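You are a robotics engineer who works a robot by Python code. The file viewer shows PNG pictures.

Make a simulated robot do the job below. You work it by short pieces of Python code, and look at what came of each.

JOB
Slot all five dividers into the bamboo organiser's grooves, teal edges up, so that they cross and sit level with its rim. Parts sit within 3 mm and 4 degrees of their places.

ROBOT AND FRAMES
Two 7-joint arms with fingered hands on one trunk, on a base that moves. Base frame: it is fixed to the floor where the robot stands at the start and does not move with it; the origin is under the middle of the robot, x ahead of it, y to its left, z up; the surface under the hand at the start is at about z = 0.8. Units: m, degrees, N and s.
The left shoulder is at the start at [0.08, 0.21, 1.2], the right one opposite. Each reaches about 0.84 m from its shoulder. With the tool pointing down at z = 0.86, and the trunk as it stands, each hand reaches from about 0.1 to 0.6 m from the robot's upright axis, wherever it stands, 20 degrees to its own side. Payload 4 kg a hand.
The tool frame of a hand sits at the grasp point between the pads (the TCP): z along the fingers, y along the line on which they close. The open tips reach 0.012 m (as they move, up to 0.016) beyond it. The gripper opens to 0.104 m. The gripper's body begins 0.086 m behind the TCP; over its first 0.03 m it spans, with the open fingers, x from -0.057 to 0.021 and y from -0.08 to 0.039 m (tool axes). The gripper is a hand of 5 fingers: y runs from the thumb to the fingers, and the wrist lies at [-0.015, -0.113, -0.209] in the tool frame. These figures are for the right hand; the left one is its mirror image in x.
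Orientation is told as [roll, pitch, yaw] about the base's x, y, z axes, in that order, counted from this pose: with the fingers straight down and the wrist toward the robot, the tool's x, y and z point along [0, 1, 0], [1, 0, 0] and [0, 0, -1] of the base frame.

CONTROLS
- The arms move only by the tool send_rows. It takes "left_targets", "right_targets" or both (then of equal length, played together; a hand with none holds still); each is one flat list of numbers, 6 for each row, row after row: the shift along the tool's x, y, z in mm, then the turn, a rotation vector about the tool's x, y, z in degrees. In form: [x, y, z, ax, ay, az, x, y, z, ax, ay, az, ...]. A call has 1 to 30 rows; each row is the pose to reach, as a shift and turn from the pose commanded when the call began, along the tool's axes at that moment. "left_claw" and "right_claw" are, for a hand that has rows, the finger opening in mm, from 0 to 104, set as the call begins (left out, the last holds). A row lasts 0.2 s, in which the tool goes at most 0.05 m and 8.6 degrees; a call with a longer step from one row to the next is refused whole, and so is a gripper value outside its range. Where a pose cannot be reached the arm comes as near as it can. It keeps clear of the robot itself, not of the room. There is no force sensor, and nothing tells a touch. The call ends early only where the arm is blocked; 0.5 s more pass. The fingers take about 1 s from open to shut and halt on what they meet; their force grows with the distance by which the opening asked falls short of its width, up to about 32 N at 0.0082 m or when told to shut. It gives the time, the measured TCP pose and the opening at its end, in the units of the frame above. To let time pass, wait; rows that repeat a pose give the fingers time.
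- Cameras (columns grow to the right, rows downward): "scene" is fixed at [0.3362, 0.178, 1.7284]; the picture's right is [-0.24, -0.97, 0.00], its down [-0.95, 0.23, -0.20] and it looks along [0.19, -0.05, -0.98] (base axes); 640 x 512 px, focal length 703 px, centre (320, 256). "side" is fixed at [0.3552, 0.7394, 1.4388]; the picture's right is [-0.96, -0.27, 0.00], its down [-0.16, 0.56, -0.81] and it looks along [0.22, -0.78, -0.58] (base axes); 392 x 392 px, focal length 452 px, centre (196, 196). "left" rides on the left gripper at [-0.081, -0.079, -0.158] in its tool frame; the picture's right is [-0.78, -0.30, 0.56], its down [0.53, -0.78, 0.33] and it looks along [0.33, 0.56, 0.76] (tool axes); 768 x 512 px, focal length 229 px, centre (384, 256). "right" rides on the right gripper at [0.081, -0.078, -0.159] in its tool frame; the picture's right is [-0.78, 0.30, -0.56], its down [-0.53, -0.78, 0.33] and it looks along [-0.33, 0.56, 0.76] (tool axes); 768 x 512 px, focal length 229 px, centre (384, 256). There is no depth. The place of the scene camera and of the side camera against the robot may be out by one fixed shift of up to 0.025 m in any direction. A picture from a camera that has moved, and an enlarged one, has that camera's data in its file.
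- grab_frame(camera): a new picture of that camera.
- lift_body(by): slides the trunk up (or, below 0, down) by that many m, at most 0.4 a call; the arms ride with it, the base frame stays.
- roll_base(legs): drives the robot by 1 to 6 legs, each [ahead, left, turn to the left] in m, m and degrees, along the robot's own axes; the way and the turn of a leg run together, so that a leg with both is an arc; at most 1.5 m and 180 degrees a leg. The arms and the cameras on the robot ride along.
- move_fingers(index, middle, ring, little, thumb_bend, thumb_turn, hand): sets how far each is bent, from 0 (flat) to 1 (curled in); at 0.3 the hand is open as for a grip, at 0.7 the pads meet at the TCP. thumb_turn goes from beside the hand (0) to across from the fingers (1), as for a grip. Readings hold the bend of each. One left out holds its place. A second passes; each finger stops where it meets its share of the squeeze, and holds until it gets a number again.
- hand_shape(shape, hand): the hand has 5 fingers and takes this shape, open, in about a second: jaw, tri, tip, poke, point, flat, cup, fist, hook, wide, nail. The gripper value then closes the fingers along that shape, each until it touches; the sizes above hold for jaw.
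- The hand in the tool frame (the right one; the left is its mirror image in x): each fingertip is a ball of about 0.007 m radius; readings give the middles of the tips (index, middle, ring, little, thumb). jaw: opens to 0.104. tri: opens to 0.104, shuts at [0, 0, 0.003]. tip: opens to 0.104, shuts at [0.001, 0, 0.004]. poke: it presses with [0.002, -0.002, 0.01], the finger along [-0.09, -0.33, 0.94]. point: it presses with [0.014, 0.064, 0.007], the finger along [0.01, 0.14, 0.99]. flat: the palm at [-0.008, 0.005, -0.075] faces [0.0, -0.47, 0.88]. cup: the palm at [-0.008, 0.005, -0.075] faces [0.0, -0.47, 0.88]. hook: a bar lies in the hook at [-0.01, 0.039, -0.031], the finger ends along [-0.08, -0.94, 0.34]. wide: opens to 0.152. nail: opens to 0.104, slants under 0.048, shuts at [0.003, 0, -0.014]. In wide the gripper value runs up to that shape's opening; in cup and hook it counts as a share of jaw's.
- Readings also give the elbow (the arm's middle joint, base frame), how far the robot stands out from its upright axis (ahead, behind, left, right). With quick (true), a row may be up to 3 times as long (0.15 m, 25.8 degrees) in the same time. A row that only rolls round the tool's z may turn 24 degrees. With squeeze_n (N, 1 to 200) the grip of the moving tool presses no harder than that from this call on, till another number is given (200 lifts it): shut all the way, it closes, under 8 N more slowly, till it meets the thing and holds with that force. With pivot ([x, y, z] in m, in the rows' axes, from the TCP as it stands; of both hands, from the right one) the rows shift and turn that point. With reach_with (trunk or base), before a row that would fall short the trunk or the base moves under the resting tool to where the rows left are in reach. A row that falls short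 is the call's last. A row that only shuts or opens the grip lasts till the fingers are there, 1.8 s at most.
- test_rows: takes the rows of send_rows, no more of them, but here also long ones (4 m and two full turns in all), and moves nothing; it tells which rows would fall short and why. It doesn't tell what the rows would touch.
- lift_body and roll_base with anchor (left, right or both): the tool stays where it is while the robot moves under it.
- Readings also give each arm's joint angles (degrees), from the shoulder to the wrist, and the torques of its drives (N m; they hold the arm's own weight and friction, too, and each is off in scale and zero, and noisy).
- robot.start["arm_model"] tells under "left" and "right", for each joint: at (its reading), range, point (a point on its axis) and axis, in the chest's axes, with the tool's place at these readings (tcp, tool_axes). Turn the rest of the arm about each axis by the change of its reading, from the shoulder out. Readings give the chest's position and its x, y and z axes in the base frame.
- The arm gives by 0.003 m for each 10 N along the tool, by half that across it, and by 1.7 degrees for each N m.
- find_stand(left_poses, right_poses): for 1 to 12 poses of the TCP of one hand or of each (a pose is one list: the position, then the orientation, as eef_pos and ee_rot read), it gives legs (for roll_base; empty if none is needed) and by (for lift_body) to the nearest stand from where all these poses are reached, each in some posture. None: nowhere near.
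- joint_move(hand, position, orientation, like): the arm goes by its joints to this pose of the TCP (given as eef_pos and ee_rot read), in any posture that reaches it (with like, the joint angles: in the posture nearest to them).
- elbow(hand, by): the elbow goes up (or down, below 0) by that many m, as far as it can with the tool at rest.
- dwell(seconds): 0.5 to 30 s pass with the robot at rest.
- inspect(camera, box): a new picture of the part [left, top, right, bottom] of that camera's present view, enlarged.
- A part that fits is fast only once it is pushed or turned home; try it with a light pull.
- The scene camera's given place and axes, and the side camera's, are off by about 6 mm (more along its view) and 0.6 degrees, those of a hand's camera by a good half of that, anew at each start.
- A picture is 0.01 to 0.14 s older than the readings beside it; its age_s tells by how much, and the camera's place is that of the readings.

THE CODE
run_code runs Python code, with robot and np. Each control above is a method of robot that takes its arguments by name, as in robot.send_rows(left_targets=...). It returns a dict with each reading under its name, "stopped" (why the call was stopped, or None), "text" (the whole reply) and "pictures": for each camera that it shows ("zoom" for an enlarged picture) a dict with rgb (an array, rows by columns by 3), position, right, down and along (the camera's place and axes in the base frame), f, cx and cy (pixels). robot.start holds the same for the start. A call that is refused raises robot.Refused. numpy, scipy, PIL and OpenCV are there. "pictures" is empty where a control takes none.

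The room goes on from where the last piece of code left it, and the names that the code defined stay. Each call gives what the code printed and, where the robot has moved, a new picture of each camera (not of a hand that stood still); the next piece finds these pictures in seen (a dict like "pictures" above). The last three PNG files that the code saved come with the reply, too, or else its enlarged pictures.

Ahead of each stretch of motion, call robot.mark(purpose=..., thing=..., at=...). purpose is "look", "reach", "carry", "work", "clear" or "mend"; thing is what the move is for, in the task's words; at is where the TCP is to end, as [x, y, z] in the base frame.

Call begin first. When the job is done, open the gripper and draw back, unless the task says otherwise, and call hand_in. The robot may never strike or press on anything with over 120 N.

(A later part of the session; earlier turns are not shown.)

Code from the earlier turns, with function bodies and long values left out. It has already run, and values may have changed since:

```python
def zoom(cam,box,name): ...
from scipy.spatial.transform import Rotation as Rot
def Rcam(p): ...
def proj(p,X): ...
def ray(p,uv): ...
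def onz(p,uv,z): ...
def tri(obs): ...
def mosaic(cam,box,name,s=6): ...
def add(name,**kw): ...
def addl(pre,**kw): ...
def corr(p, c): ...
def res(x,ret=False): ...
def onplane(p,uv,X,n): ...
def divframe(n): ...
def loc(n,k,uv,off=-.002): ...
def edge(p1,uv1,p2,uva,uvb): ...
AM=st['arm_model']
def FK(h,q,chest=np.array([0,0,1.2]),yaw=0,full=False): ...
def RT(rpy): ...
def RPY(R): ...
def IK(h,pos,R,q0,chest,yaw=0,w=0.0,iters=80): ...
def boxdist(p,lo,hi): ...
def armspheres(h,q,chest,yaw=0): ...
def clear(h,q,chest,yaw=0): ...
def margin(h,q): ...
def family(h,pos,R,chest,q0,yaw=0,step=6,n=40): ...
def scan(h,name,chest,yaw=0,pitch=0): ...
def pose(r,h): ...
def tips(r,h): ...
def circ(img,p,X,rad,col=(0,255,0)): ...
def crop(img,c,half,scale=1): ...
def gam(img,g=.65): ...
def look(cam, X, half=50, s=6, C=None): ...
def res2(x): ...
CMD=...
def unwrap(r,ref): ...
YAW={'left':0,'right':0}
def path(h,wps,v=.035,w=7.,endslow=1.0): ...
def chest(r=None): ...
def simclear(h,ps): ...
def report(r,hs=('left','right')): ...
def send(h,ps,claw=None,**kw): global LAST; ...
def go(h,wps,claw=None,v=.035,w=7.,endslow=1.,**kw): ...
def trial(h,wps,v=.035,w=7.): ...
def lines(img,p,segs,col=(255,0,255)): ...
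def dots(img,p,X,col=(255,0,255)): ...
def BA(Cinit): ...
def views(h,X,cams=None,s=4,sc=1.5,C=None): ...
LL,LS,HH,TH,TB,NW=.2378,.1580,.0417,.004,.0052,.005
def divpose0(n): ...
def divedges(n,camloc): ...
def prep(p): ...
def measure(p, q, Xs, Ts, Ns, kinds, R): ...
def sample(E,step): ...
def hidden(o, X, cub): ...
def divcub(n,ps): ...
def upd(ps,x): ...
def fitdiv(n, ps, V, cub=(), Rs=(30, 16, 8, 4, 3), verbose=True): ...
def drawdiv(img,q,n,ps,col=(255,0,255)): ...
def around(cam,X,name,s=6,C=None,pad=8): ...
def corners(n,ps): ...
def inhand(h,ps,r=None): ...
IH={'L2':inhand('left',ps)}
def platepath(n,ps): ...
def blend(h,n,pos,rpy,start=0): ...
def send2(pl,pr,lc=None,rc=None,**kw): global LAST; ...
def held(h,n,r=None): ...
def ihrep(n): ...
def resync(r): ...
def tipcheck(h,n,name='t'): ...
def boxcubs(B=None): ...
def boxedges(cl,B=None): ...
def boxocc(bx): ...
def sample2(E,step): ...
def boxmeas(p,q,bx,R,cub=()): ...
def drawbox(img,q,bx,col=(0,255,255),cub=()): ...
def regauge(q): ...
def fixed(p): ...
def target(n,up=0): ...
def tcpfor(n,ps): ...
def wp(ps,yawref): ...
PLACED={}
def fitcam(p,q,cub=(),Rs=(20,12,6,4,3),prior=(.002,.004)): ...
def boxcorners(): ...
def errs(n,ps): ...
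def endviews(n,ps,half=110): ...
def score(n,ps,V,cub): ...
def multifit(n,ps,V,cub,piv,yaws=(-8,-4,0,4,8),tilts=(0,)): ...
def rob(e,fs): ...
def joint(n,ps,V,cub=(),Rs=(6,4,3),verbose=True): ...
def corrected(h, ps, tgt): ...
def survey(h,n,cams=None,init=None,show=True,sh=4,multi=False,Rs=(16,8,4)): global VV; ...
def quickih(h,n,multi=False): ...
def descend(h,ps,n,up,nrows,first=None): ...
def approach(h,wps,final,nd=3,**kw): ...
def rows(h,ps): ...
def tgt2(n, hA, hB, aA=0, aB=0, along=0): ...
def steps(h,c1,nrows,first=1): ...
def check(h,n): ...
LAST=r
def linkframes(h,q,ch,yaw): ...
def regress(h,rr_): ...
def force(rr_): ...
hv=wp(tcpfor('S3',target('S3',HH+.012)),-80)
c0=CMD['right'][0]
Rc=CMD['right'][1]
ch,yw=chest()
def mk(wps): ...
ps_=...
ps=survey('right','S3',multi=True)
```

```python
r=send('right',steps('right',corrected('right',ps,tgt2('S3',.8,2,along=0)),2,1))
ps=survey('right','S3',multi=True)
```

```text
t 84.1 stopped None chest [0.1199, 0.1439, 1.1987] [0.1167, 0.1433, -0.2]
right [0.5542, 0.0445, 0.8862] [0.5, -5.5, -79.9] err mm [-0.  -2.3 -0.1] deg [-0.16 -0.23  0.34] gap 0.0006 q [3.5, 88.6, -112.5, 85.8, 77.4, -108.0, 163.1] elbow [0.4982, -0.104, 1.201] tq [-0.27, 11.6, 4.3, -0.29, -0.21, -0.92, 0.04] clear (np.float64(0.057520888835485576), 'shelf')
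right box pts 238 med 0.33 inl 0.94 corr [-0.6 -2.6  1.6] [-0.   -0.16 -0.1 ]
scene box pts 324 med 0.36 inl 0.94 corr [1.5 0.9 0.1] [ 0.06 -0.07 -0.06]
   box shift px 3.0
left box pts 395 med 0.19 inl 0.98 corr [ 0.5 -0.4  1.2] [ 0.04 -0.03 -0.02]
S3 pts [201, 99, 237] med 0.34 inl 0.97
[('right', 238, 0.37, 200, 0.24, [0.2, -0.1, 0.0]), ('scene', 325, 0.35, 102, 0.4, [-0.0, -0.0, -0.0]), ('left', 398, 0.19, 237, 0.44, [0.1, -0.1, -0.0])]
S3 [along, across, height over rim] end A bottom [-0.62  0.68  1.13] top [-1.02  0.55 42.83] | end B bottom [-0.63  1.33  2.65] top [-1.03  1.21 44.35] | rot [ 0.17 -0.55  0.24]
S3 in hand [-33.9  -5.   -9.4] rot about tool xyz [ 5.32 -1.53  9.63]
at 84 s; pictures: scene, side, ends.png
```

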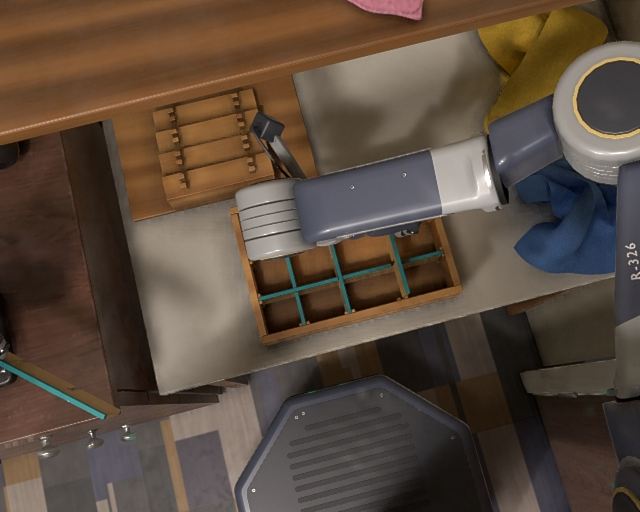

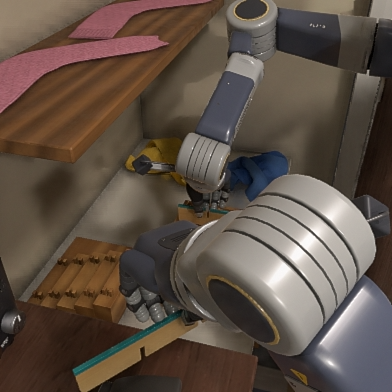

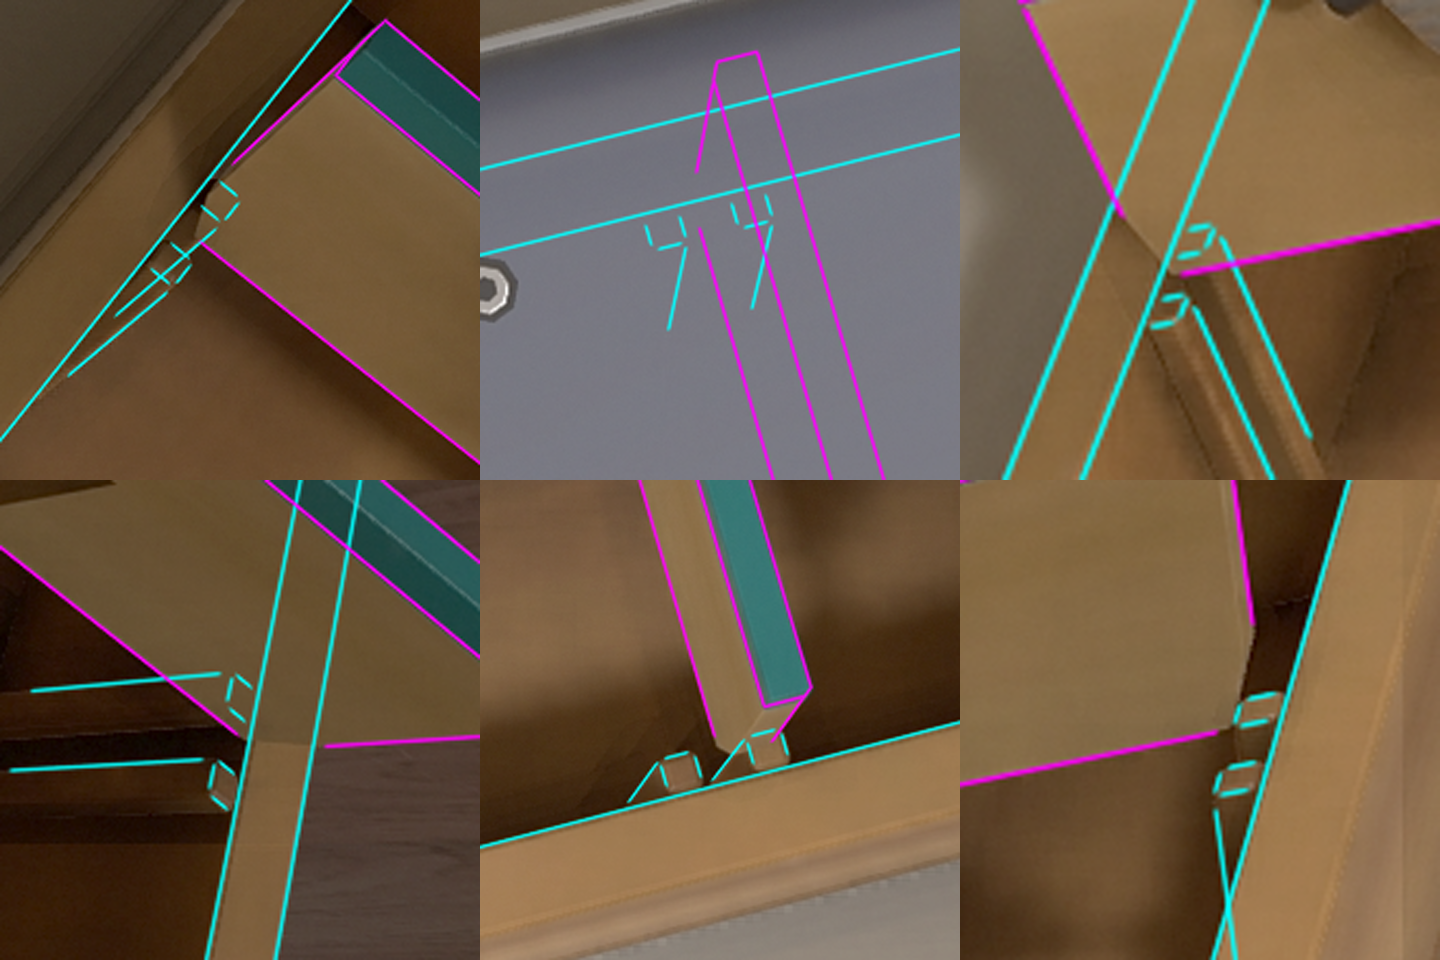

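```python
r=send('right',steps('right',corrected('right',ps,tgt2('S3',1,2.3,along=0)),2,1))
ps=survey('right','S3',multi=True)
```

```text
t 84.8 stopped None chest [0.121, 0.1445, 1.1997] [0.1167, 0.1433, -0.2]
right [0.5542, 0.0468, 0.8861] [0.7, -5.1, -80.5] err mm [ 0.7 -0.8  0. ] deg [ 0.1  -0.28 -0.01] gap 0.0006 q [2.7, 90.7, -114.7, 85.9, 80.2, -105.7, 164.1] elbow [0.4964, -0.0982, 1.2116] tq [0.32, 11.55, 4.43, 0.05, -0.3, -0.9, 0.04] clear (np.float64(0.05534362270395583), 'shelf')
right box pts 235 med 0.35 inl 0.94 corr [ 0.2 -0.5  1.1] [ 0.06 -0.15 -0.14]
scene box pts 326 med 0.36 inl 0.94 corr [1.4 0.7 0.1] [ 0.05 -0.06 -0.06]
   box shift px 3.0
left box pts 388 med 0.18 inl 0.97 corr [ 1.  -0.4  1.4] [ 0.02 -0.06 -0.01]
S3 pts [200, 94, 237] med 0.33 inl 0.98
[('right', 239, 0.33, 200, 0.24, [0.3, -0.1, -0.0]), ('scene', 321, 0.37, 98, 0.28, [-0.0, -0.0, -0.0]), ('left', 385, 0.18, 236, 0.46, [0.1, -0.0, -0.0])]
S3 [along, across, height over rim] end A bottom [ 0.41 -0.52  0.59] top [ 0.07 -0.34 42.29] | end B bottom [ 0.4  -1.32  1.88] top [ 0.06 -1.14 43.58] | rot [-0.25 -0.46 -0.29]
S3 in hand [-35.1  -4.3  -8.9] rot about tool xyz [ 5.31 -1.57  9.58]
at 85 s; pictures: scene, side, ends.png
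```

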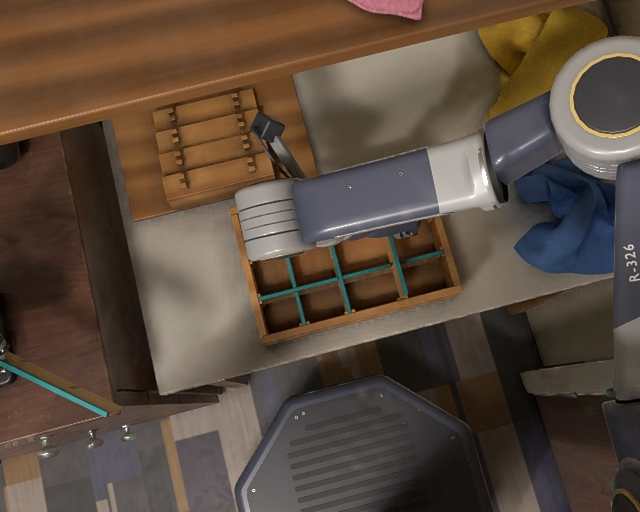

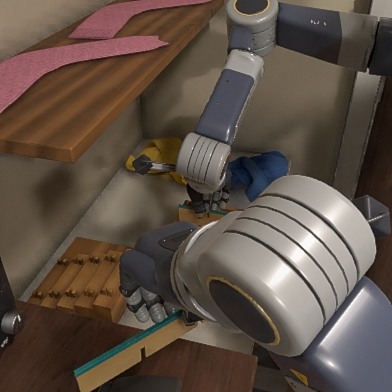

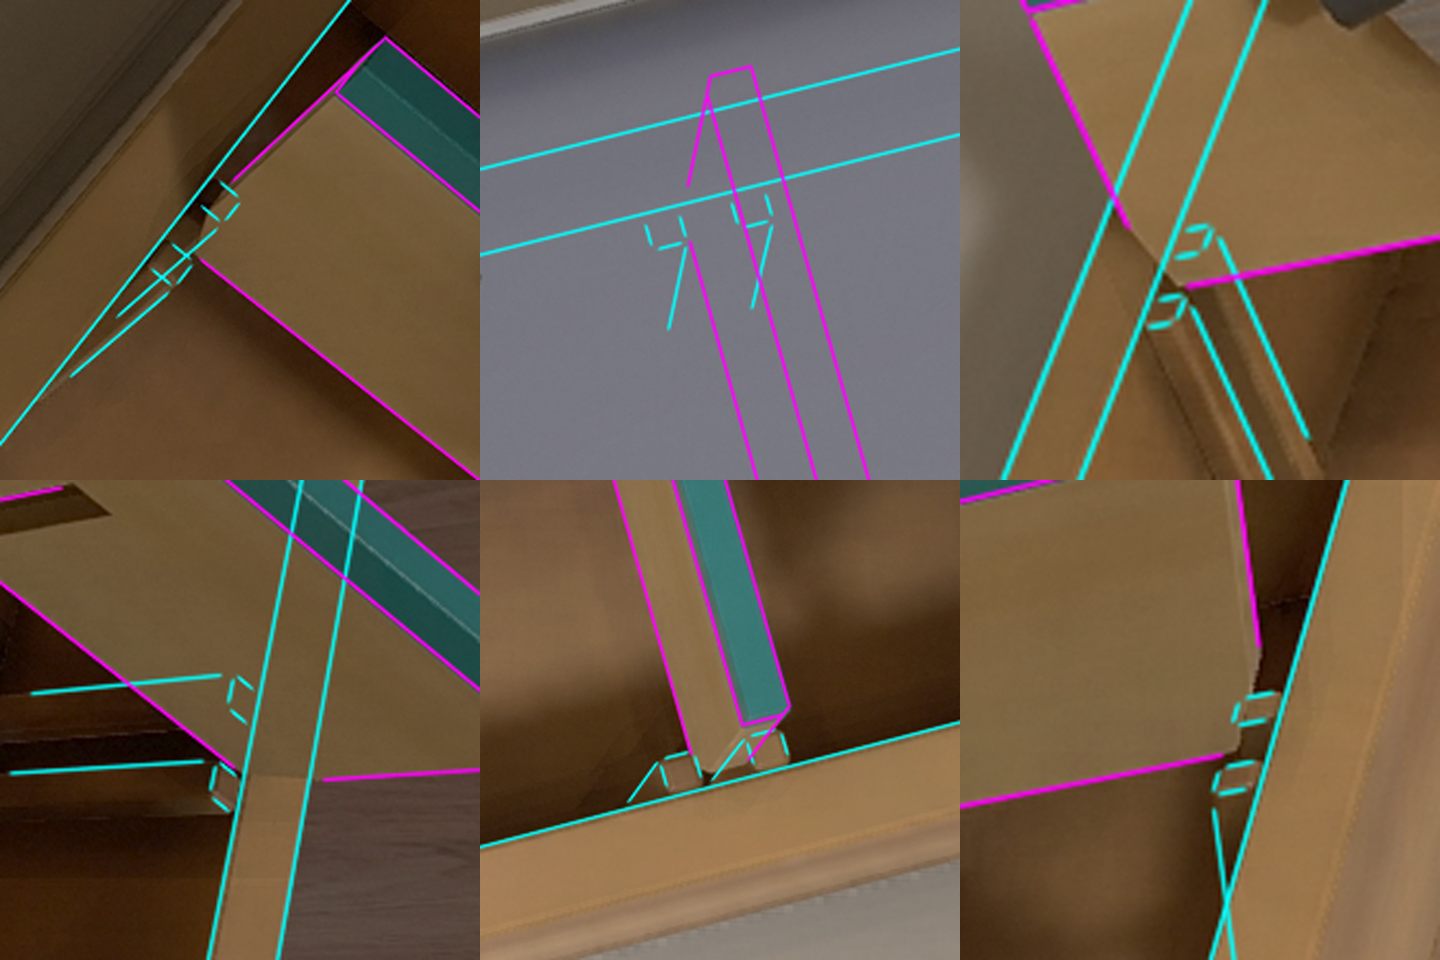

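```python
c1=corrected('right',ps,tgt2('S3',.3,1.4,along=.1));c2=corrected('right',ps,tgt2('S3',-2.5,-2,along=.1));c3=corrected('right',ps,tgt2('S3',-6,-6,along=.1))
r=send('right',[c1,c2,c3])
print(force(r))
ps=survey('right','S3',multi=True)
```

```text
t 85.9 stopped None chest [0.1209, 0.1445, 1.1999] [0.1167, 0.1433, -0.2]
right [0.552, 0.0474, 0.88] [1.0, -5.3, -80.0] err mm [-1.6  0.4  0.9] deg [ 0.19 -0.14  0.23] gap 0.0007 q [2.1, 90.8, -116.6, 86.0, 80.3, -104.0, 164.8] elbow [0.4968, -0.0992, 1.2126] tq [-0.19, 11.94, 3.87, -0.59, -0.31, -0.85, 0.04] clear (np.float64(0.05596974469479174), 'shelf')
(array([-0.18, -0.42,  0.09, -0.39, -0.06,  0.03,  0.05]), array([-1. , -1.3,  1. ]), array([ 0.34, -0.09,  0.19]))
right box pts 234 med 0.36 inl 0.93 corr [ 0.2 -1.2  0.3] [ 0.03 -0.14 -0.11]
scene box pts 306 med 0.34 inl 0.96 corr [1.2 0.7 0.1] [ 0.05 -0.05 -0.05]
   box shift px 2.9
left box pts 374 med 0.2 inl 0.97 corr [ 0.1 -0.6  1.3] [-0.01  0.   -0.01]
S3 pts [199, 97, 237] med 0.34 inl 0.95
[('right', 236, 0.34, 199, 0.25, [0.4, -0.2, -0.0]), ('scene', 310, 0.36, 105, 0.32, [-0.0, 0.0, 0.0]), ('left', 381, 0.22, 239, 0.49, [0.2, -0.0, -0.0])]
S3 [along, across, height over rim] end A bottom [ 0.06 -0.01 -4.8 ] top [ 0.08  0.05 36.9 ] | end B bottom [ 0.06  0.79 -4.86] top [ 0.08  0.84 36.84] | rot [-0.08  0.02  0.29]
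S3 in hand [-33.2  -2.4  -8.9] rot about tool xyz [ 5.28 -1.41  9.53]
at 86 s; pictures: scene, right, side, ends.png
```

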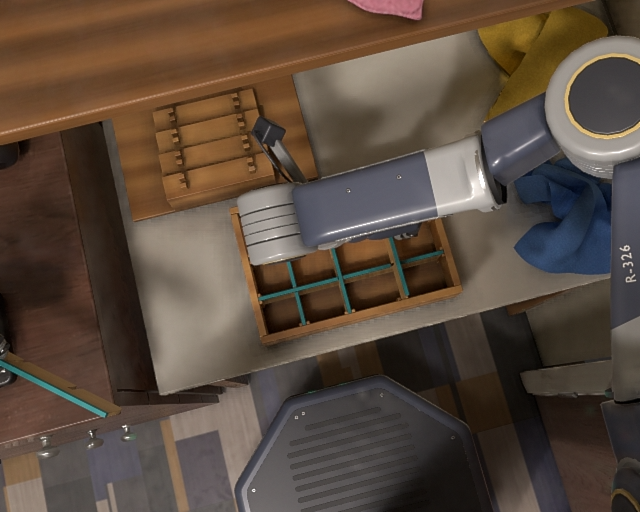

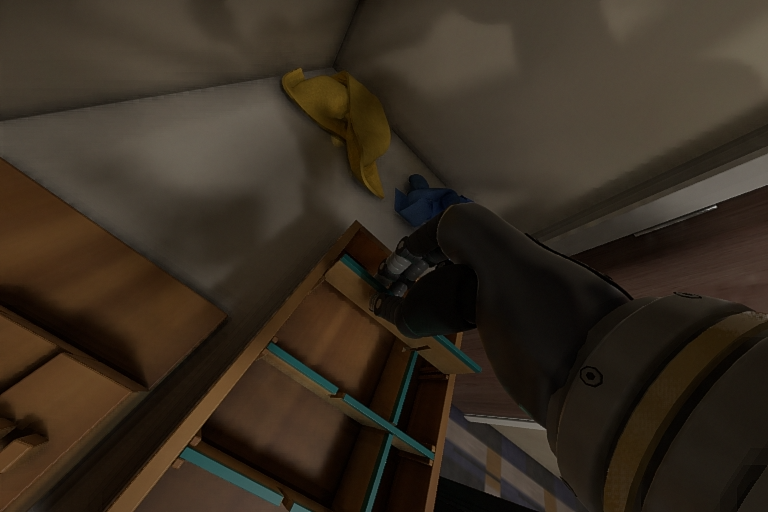

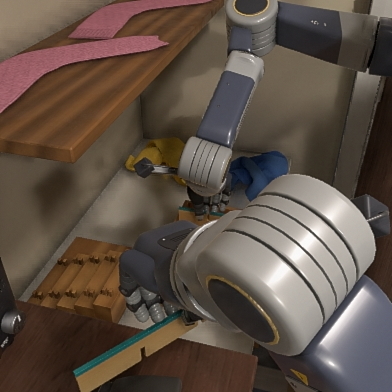

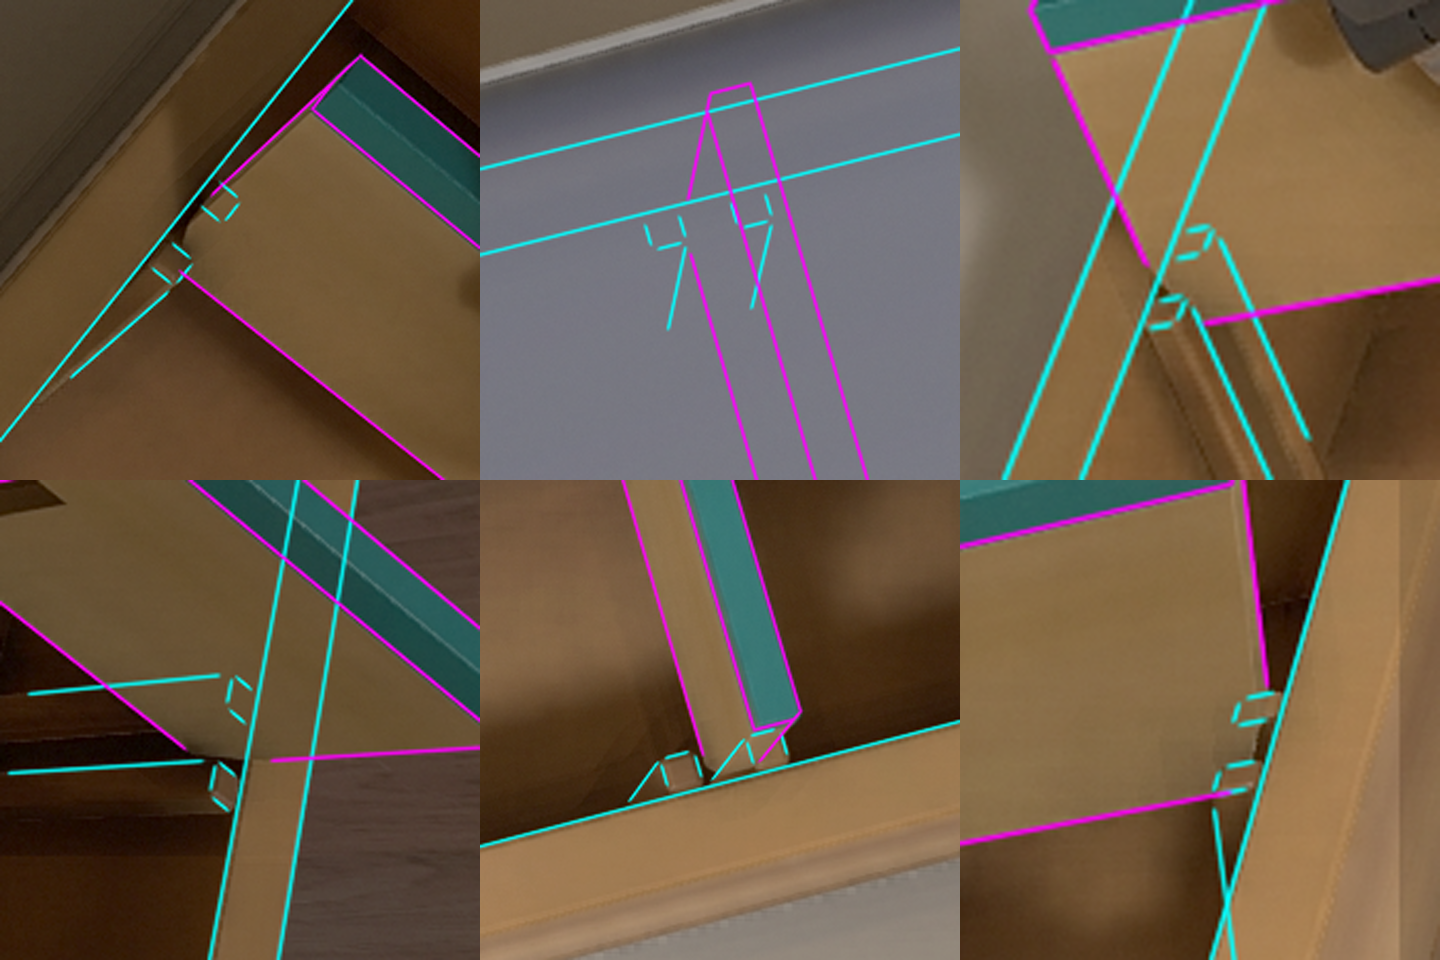

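```python
robot.mark(purpose='work',thing='short divider with its bottom notch on the right, pressed home',at=[.553,.047,.842])
r=send('right',steps('right',corrected('right',ps,tgt2('S3',-HH*1000-2,-HH*1000-3,aA=.1,aB=.3,along=0)),7,2))
print(force(r))
ps=survey('right','S3')
```

```text
t 87.7 stopped None chest [0.1202, 0.1456, 1.1988] [0.1167, 0.1433, -0.2]
right [0.5524, 0.0467, 0.8428] [1.5, -5.6, -80.6] err mm [-1.  -0.4  2.8] deg [ 0.06 -0.34 -0.1 ] gap 0.0006 q [0.7, 85.7, -118.9, 82.4, 76.7, -101.6, 166.0] elbow [0.4951, -0.0869, 1.1884] tq [0.15, 9.89, 3.27, 0.46, 0.31, -0.14, -0.15] clear (np.float64(0.05730407620782389), 'shelf')
(array([ 0.16, -2.36, -0.35,  0.4 ,  0.55,  0.75, -0.13]), array([0.8, 0.4, 4.9]), array([-0.26, -0.12, -0.01]))
right box pts 245 med 0.25 inl 0.9 corr [0.8 0.2 0.5] [-0.05 -0.13 -0.06]
scene box pts 377 med 0.36 inl 0.91 corr [2.1 0.7 0. ] [ 0.05 -0.11 -0.05]
   box shift px 3.0
left box pts 398 med 0.2 inl 0.96 corr [ 0.8 -0.4  1.2] [ 0.01 -0.05 -0.02]
S3 pts [126, 96, 169] med 0.53 inl 0.89
[('right', 246, 0.26, 124, 0.55, [0.1, -0.0, -0.0]), ('scene', 384, 0.37, 96, 0.74, [-0.0, 0.0, 0.0]), ('left', 401, 0.22, 169, 0.51, [-0.2, -0.2, -0.1])]
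S3 [along, across, height over rim] end A bottom [  0.2    0.13 -41.55] top [ 0.27 -0.35  0.15] | end B bottom [  0.2    0.41 -41.81] top [ 0.27 -0.06 -0.11] | rot [0.65 0.1  0.1 ]
S3 in hand [-33.5  -3.4  -9.7] rot about tool xyz [ 4.81 -1.9   9.14]
at 88 s; pictures: scene, right, side, ends.png
```

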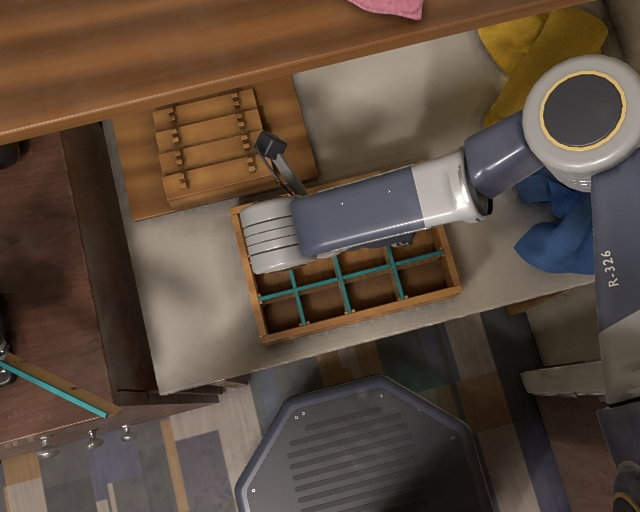

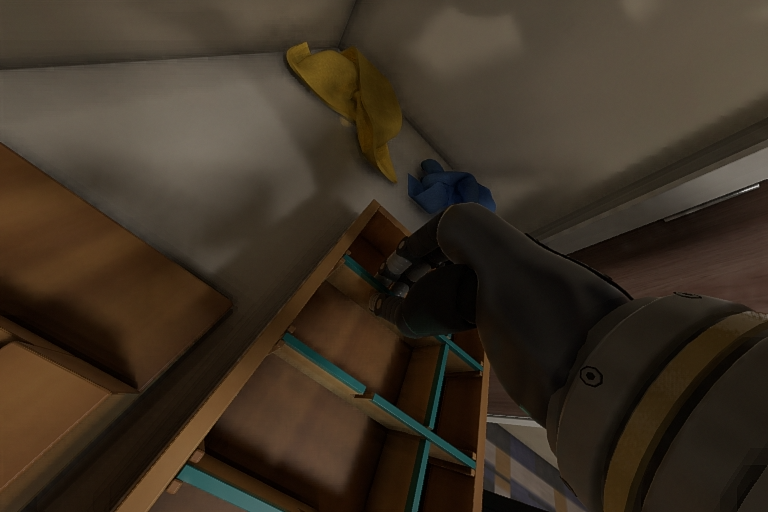

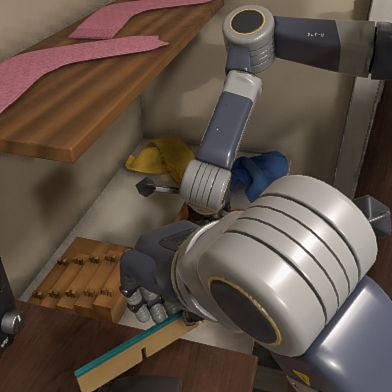

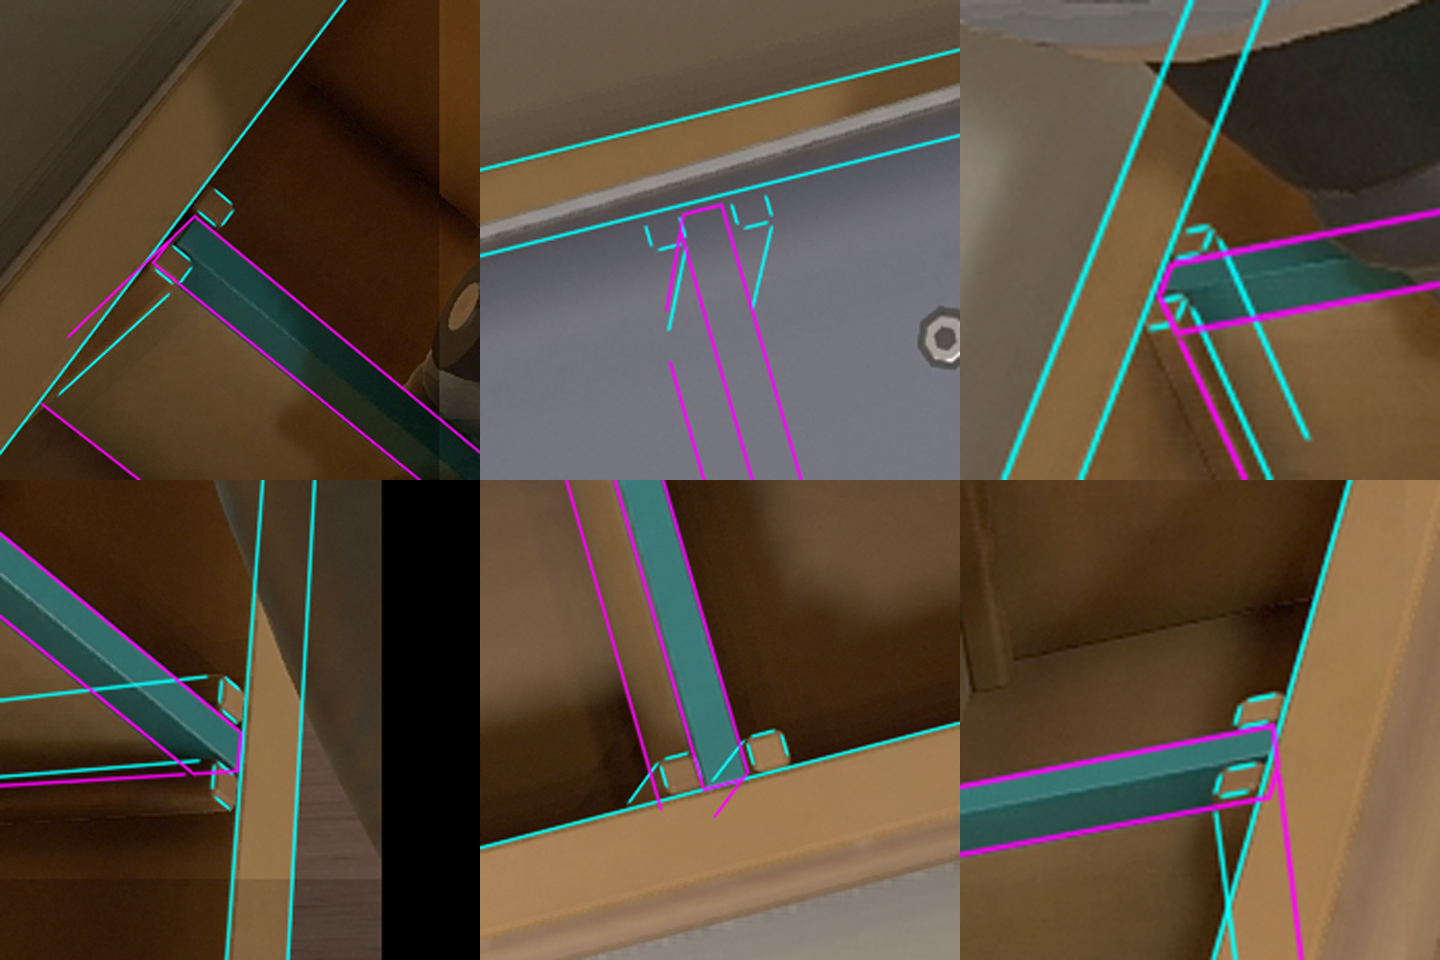

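```python
PLACED['S3']=ps
robot.mark(purpose='clear',thing='short divider with its bottom notch on the right',at=[.553,.047,.88])
r=send('right',[(CMD['right'][0]+[0,0,.002],CMD['right'][1])]*2,claw=16)
del IH['S3'];quickih('left','L2')
IH['L2']=(np.array([-.0045,0,-.0043]),Rot.from_rotvec(np.radians([2.4,-1.4,-5.2])).as_matrix()@np.diag([-1,1,-1.]))
hv=wp(tcpfor('L2',target('L2',HH+.009)),-185);print(hv)
ch,yw=chest()
def seedleft(pos,rpy,c_):
    q=np.array(LAST['left_joint angles'])
    for a in np.linspace(-45,rpy[2],7): q,e=IK('left',np.array(pos),RT([rpy[0],rpy[1],a]),q,c_,yw,w=.1,iters=40)
    return q
for d in[(0,0,0),(0,0,-.06),(0,0,-.12),(0,-.06,-.06),(0,-.1,-.1)]:
    c_=ch+d
    for nm,(p_,a_) in dict(y140=([.50,.12,.905],[0,-3,-140]),hover=hv,seat=(hv[0]-[0,0,.052],hv[1])).items():
        fam=family('left',np.array(p_),RT(a_),c_,seedleft(p_,a_,c_),yw,step=8,n=30);fam=sorted(fam,key=lambda q:q[5])
        print(d,nm,[(FK('left',q,c_,yw,True)[2][3].round(2).tolist(),int(q[5]),int(q[6]),int(margin('left',q)),int(1000*clear('left',q,c_,yw)[0])) for q in fam[::max(1,len(fam)//5)]][:6])
```

```text
t 88.6 stopped None chest [0.1207, 0.1454, 1.1986] [0.1167, 0.1433, -0.2]
right [0.5535, 0.0457, 0.8416] [1.4, -5.5, -80.6] err mm [ 0.1 -1.4 -0.4] deg [ 0.14 -0.22 -0.11] gap 0.0137 q [0.7, 85.7, -118.9, 82.4, 76.7, -101.6, 165.9] elbow [0.4961, -0.0881, 1.1885] tq [0.0, 12.22, 3.93, 0.13, -0.27, -0.92, 0.01] clear (np.float64(0.056804076207823836), 'shelf')
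L2 in hand [-6.2 -0.3 -4.4] rot about tool xyz [ 1.53 -2.11 -6.37]
(array([0.53577242, 0.09438943, 0.89772336]), array([   1.50776671,   -2.33293747, -185.01172108]))
(0, 0, 0) y140 [([0.4, 0.37, 0.98], -112, -82, 2, -7), ([0.43, 0.42, 1.02], -100, -80, 14, 11), ([0.46, 0.45, 1.08], -87, -82, 27, 20), ([0.48, 0.46, 1.16], -75, -88, 39, 27), ([0.49, 0.44, 1.23], -65, -97, 19, 8)]
(0, 0, 0) hover [([0.48, 0.32, 1.1], -114, -128, 0, 38), ([0.49, 0.32, 1.12], -110, -128, 4, 30), ([0.49, 0.32, 1.15], -106, -130, 8, 19), ([0.5, 0.32, 1.17], -102, -132, 12, 8), ([0.5, 0.31, 1.2], -99, -135, 15, -1), ([0.49, 0.3, 1.22], -96, -138, 17, -8)]
(0, 0, 0) seat [([0.46, 0.3, 1.06], -114, -134, 0, 88), ([0.47, 0.31, 1.09], -109, -133, 5, 77), ([0.49, 0.31, 1.12], -103, -134, 11, 60), ([0.49, 0.31, 1.15], -98, -137, 16, 41), ([0.49, 0.29, 1.18], -94, -141, 20, 26), ([0.49, 0.27, 1.21], -92, -146, 6, 18)]
(0, 0, -0.06) y140 [([0.43, 0.38, 0.95], -113, -74, 1, -35), ([0.45, 0.42, 0.99], -103, -73, 11, 0), ([0.47, 0.45, 1.04], -93, -76, 21, -11), ([0.48, 0.46, 1.1], -84, -80, 30, 29), ([0.48, 0.46, 1.16], -75, -86, 29, 27), ([0.48, 0.44, 1.21], -69, -95, 14, 15)]
(0, 0, -0.06) hover [([0.5, 0.33, 1.1], -113, -124, 1, 39), ([0.5, 0.33, 1.13], -109, -126, 5, 29), ([0.5, 0.32, 1.15], -106, -129, 8, 17), ([0.49, 0.32, 1.18], -102, -132, 12, 6), ([0.49, 0.3, 1.2], -100, -136, 12, 0), ([0.48, 0.29, 1.22], -98, -140, 2, -4)]
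(0, 0, -0.06) seat [([0.48, 0.32, 1.04], -114, -127, 0, 73), ([0.49, 0.32, 1.07], -110, -128, 4, 83), ([0.49, 0.32, 1.09], -106, -129, 8, 70), ([0.5, 0.32, 1.12], -102, -132, 12, 55), ([0.5, 0.31, 1.14], -99, -135, 15, 42), ([0.49, 0.3, 1.17], -97, -138, 16, 32)]
(0, 0, -0.12) y140 [([0.46, 0.39, 0.93], -114, -67, 0, -50), ([0.47, 0.42, 0.98], -104, -68, 10, -13), ([0.48, 0.45, 1.03], -94, -72, 20, -18), ([0.48, 0.46, 1.09], -85, -78, 29, 21), ([0.47, 0.46, 1.15], -78, -86, 19, 30), ([0.46, 0.44, 1.2], -73, -95, 5, 20)]
(0, 0, -0.12) hover []
(0, 0, -0.12) seat [([0.5, 0.33, 1.04], -114, -123, 0, 66), ([0.5, 0.33, 1.07], -110, -126, 4, 81), ([0.5, 0.33, 1.1], -106, -129, 8, 68), ([0.49, 0.32, 1.12], -103, -132, 11, 54), ([0.49, 0.3, 1.15], -101, -136, 11, 44), ([0.48, 0.29, 1.17], -99, -140, 2, 38)]
(0, -0.06, -0.06) y140 [([0.43, 0.38, 0.96], -113, -76, 1, -25), ([0.44, 0.42, 1.01], -102, -77, 12, 10), ([0.45, 0.44, 1.07], -92, -81, 22, 9), ([0.46, 0.45, 1.13], -82, -87, 32, 33), ([0.46, 0.44, 1.19], -75, -95, 22, 23), ([0.46, 0.41, 1.24], -69, -104, 7, 13)]
(0, -0.06, -0.06) hover [([0.5, 0.33, 1.1], -113, -125, 1, 37), ([0.5, 0.33, 1.14], -108, -127, 6, 24), ([0.5, 0.32, 1.17], -103, -131, 11, 10), ([0.49, 0.31, 1.2], -100, -135, 14, 0), ([0.49, 0.29, 1.22], -97, -140, 12, -7), ([0.48, 0.27, 1.25], -95, -145, 2, -12)]
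(0, -0.06, -0.06) seat [([0.48, 0.32, 1.04], -114, -127, 0, 72), ([0.49, 0.32, 1.07], -109, -128, 5, 80), ([0.5, 0.32, 1.1], -104, -130, 10, 64), ([0.5, 0.32, 1.13], -100, -133, 14, 46), ([0.5, 0.3, 1.16], -96, -137, 18, 31), ([0.5, 0.29, 1.19], -93, -141, 15, 20)]
(0, -0.1, -0.1) y140 [([0.43, 0.38, 0.96], -113, -75, 1, -29), ([0.44, 0.42, 1.01], -103, -78, 11, 12), ([0.44, 0.44, 1.08], -93, -84, 21, 21), ([0.44, 0.43, 1.14], -84, -92, 25, 32), ([0.43, 0.42, 1.2], -78, -101, 12, 24)]
(0, -0.1, -0.1) hover [([0.49, 0.33, 1.11], -113, -126, 1, 35), ([0.49, 0.32, 1.14], -108, -130, 6, 22), ([0.48, 0.31, 1.18], -104, -134, 10, 10), ([0.48, 0.29, 1.21], -101, -140, 13, 1), ([0.47, 0.27, 1.23], -98, -145, 5, -6)]
(0, -0.1, -0.1) seat [([0.49, 0.32, 1.05], -114, -126, 0, 72), ([0.49, 0.32, 1.08], -109, -128, 5, 77), ([0.49, 0.32, 1.11], -104, -132, 10, 60), ([0.49, 0.31, 1.15], -100, -136, 14, 43), ([0.49, 0.29, 1.18], -96, -141, 17, 30), ([0.48, 0.27, 1.2], -93, -146, 8, 23)]
at 89 s; pictures: scene, right, side, 1106_zoom.png, 1107_zoom.png, 1108_zoom.png
```

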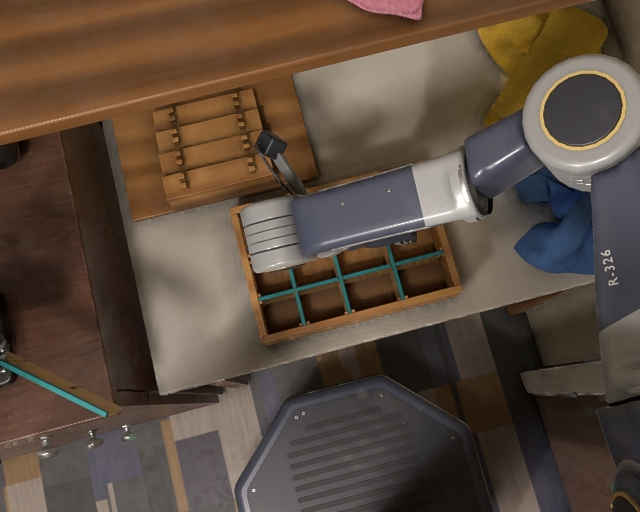

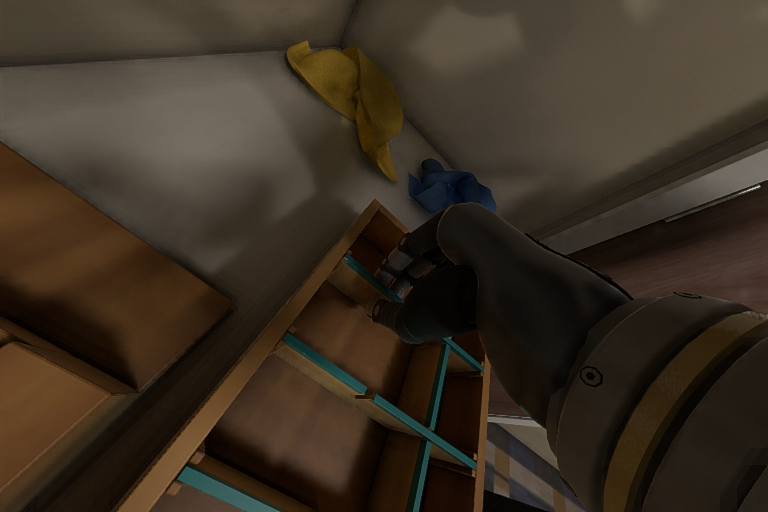

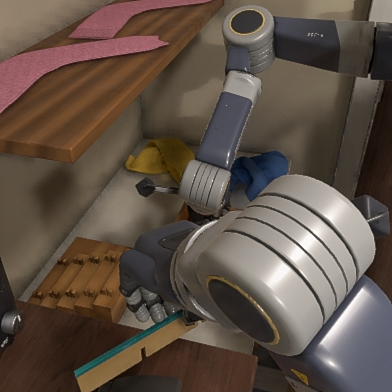

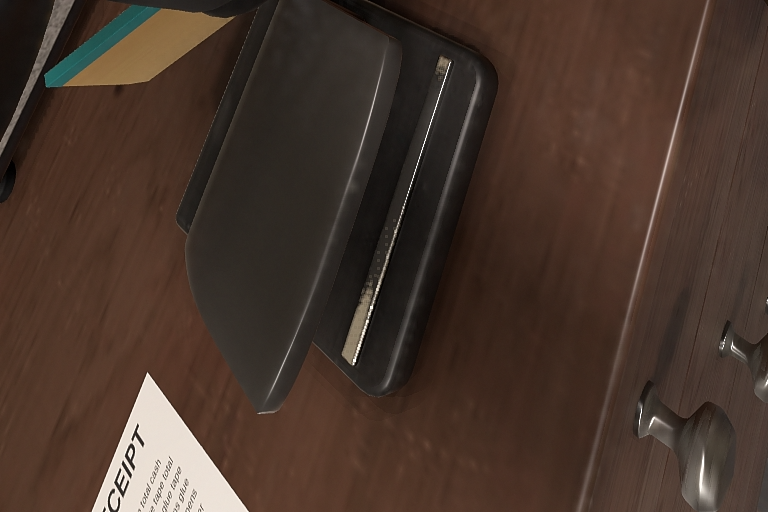

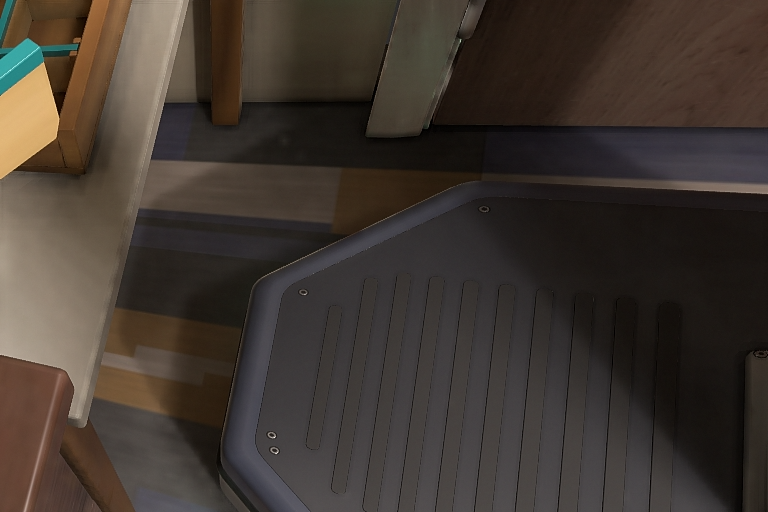

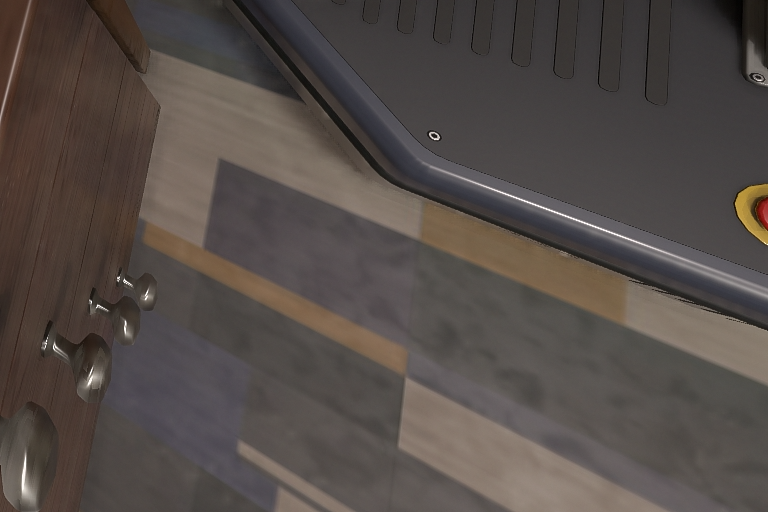

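```python
import inspect as _i
from PIL import Image
for c in ['scene','side','right']:
    p=robot.grab_frame(camera=c)['pictures'][c]
    Image.fromarray(p['rgb']).save(f'/tmp/now_{c}.png')
```

```text
at 89 s; pictures: now_scene.png, now_side.png, now_right.png
```

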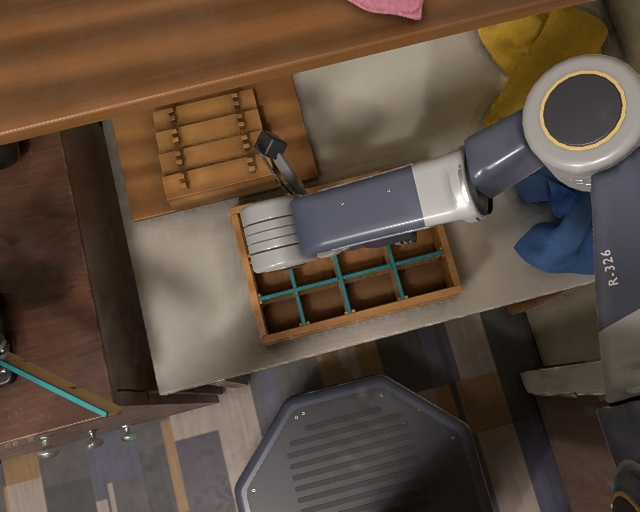

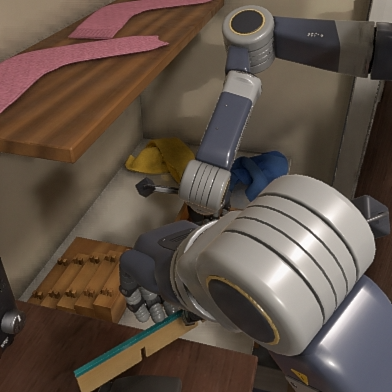

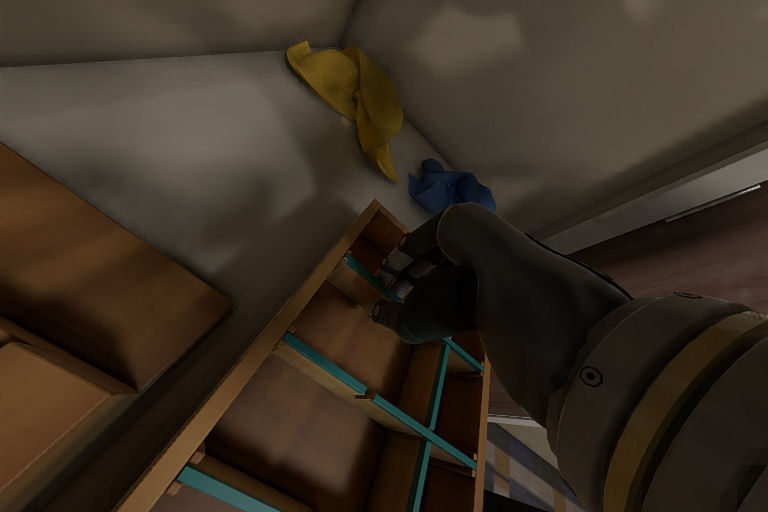

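```python
print(AM['left']['range'])
p0=CMD['right'][0];a0=unwrap(RPY(CMD['right'][1]),YAW['right'])
wr=[(p0+[0,0,.035],a0),((.525,-.01,.925),(0,-3,-55)),((.46,-.135,.95),(0,0,5))]
ps,Q=trial('right',wr)
print(hv[0],RPY(hv[1]) if not isinstance(hv[1],(list,tuple)) and np.array(hv[1]).ndim==2 else hv[1])
wl=[((.47,.30,1.075),(0,-6,-60)),((.485,.17,.95),(0,-4,-100)),((.495,.12,.91),(0.5,-3,-140)),((.5358,.0944,.90),(1.5,-2.3,-185))]
ps,Q=path('left',wl,.035,7.);print(len(ps))
q=np.array(LAST['left_joint angles'],float);ch,yw=chest()
for (p,R),qq in zip(ps,Q):
    q,e=IK('left',p,R,q,ch,yw,w=.03,iters=30);c,k=clear('left',q,ch,yw);pts=FK('left',q,ch,yw,True)[2]
    print(qq.round(3)[[0,1,2,5]],q.round(),'el',pts[3].round(3),round(c*1000),k,round(e*1000,1))
if len(ps)<=30: print(robot.test_rows(left_targets=rows('left',ps))['text'][:1200])
```

```text
[[-107.0, 107.0], [-66.0, 124.0], [-147.0, 147.0], [2.0, 147.0], [-164.0, 164.0], [-115.0, 115.0], [-172.0, 172.0]]
16 rows
[(57, 'shelf', 7, np.float64(0.0)), (56, 'shelf', 8, np.float64(0.0)), (63, 'shelf', 11, np.float64(0.0)), (73, 'shelf', 12, np.float64(0.0)), (84, 'shelf', 14, np.float64(0.0)), (91, 'shelf', 15, np.float64(0.0)), (78, 'rwall', 17, np.float64(0.0)), (46, 'rwall', 19, np.float64(0.0)), (14, 'rwall', 16, np.float64(0.0)), (-16, 'rwall', 12, np.float64(0.0)), (-40, 'rwall', 9, np.float64(0.0)), (-50, 'rwall', 8, np.float64(0.0)), (-50, 'rwall', 8, np.float64(0.0)), (-25, 'rwall', 9, np.float64(0.0)), (-12, 'rwall', 9, np.float64(0.0)), (-7, 'rwall', 9, np.float64(0.0))] [  98.   97. -107.  137.   54.  -45.   49.]
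right hand would fall short: row 14 (row 14: the arm would meet the robot's body; short by 0.006 m and 3.0 degrees; another posture of the arm reaches the last pose; with reach_with the robot looks for a place from which the rows are in reach)
right fingertips at the last pose, as now bent (base frame): [[0.473, -0.129, 0.946], [0.473, -0.146, 0.947], [0.474, -0.161, 0.95], [0.476, -0.177, 0.962], [0.445, -0.137, 0.947]]
[0.53577242 0.09438943 0.89772336] [   1.50776671   -2.33293747 -185.01172108]
25
[  0.46    0.442   1.085 -45.693] [  88.   61.  -44.  118.  101. -101.  -21.] el [0.195 0.608 1.039] 119 radio 0.0
[  0.461   0.414   1.084 -47.308] [ 86.  63. -47. 121. 101. -97. -17.] el [0.202 0.614 1.049] 103 shelf 0.0
[  0.464   0.379   1.083 -50.095] [ 83.  65. -50. 124. 101. -93. -13.] el [0.218 0.62  1.061] 87 shelf 0.0
[  0.466   0.344   1.08  -53.803] [ 78.  68. -54. 125. 100. -89. -10.] el [0.241 0.624 1.075] 81 shelf 0.0
[  0.469   0.31    1.076 -58.453] [ 72.  70. -57. 126.  99. -85.  -8.] el [0.269 0.624 1.089] 77 shelf 0.0
[  0.472   0.277   1.066 -64.223] [ 66.  72. -61. 125.  97. -82.  -8.] el [0.298 0.618 1.097] 75 shelf 0.0
[  0.475   0.25    1.045 -70.69 ] [ 61.  71. -67. 123.  95. -78. -12.] el [0.319 0.608 1.094] 80 shelf 0.0
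[  0.478   0.227   1.02  -77.456] [ 57.  69. -72. 120.  93. -76. -18.] el [0.336 0.596 1.086] 71 punch 0.0
[  0.48    0.206   0.994 -84.39 ] [ 52.  67. -76. 116.  92. -74. -25.] el [0.352 0.582 1.078] 53 punch 0.0
[  0.482   0.188   0.971 -91.326] [ 48.  65. -79. 111.  92. -73. -33.] el [0.367 0.567 1.071] 36 punch 0.0
[  0.484   0.173   0.953 -98.263] [ 43.  65. -81. 107.  94. -73. -40.] el [0.383 0.552 1.068] 22 punch 0.0
[   0.486    0.161    0.942 -105.201] [ 39.  65. -81. 102.  96. -75. -47.] el [0.398 0.537 1.068] 14 punch 0.0
[   0.488    0.15     0.933 -112.14 ] [ 34.  65. -81.  97.  98. -77. -54.] el [0.412 0.521 1.069] 6 punch 0.0
[   0.489    0.141    0.925 -119.078] [ 30.  65. -81.  92. 100. -79. -61.] el [0.425 0.505 1.07 ] 3 punch 0.0
[   0.491    0.133    0.919 -126.017] [ 26.  66. -81.  88. 102. -81. -68.] el [0.437 0.488 1.073] 3 punch 0.0
[   0.493    0.126    0.913 -132.956] [ 21.  67. -80.  83. 104. -84. -75.] el [0.448 0.471 1.078] 8 punch 0.0
[   0.495    0.12     0.91  -139.896] [ 17.  68. -80.  78. 106. -87. -81.] el [0.458 0.454 1.083] 18 punch 0.0
[   0.498    0.115    0.908 -146.835] [ 13.  69. -81.  73. 107. -91. -88.] el [0.467 0.436 1.09 ] 32 shelf 0.0
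[   0.503    0.11     0.905 -153.775] [  9.  71. -81.  68. 109. -94. -95.] el [0.475 0.417 1.098] 34 shelf 0.0
[   0.509    0.105    0.903 -160.714] [   5.   72.  -82.   63.  110.  -97. -102.] el [0.482 0.397 1.106] 35 shelf 0.0
[   0.516    0.101    0.902 -167.653] [   1.   74.  -83.   57.  110. -100. -109.] el [0.487 0.376 1.115] 33 shelf 0.0
[   0.523    0.098    0.901 -174.592] [  -3.   76.  -84.   52.  111. -104. -117.] el [0.49  0.355 1.123] 30 shelf 0.0
[   0.53     0.096    0.9   -180.374] [  -7.   77.  -86.   47.  111. -106. -124.] el [0.491 0.338 1.131] 27 shelf 0.0
[   0.534    0.095    0.9   -183.844] [  -9.   78.  -87.   44.  110. -108. -128.] el [0.492 0.327 1.135] 25 shelf 0.0
[   0.536    0.094    0.9   -185.   ] [ -10.   78.  -87.   43.  111. -108. -129.] el [0.492 0.324 1.137] 24 shelf 0.0
left hand would fall short: row 8, 9, 10, 11, 12, 13, 14, 15, 16, 17, 18, 19, 20, 21, 22, 23, 24, 25 (row 8: the arm would meet the other arm; short by 0.02 m and 4.0 degrees; the last pose is in reach with the trunk moved by 0.05 m; with reach_with the robot looks for a place from which the rows are in reach)
left fingertips at the last pose, as now bent (base frame): [[0.531, 0.102, 0.895], [0.529, 0.084, 0.896], [0.53, 0.068, 0.9], [0.529, 0.053, 0.912], [0.544, 0.095, 0.897]]
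at 89 s; pictures: scene, side
```

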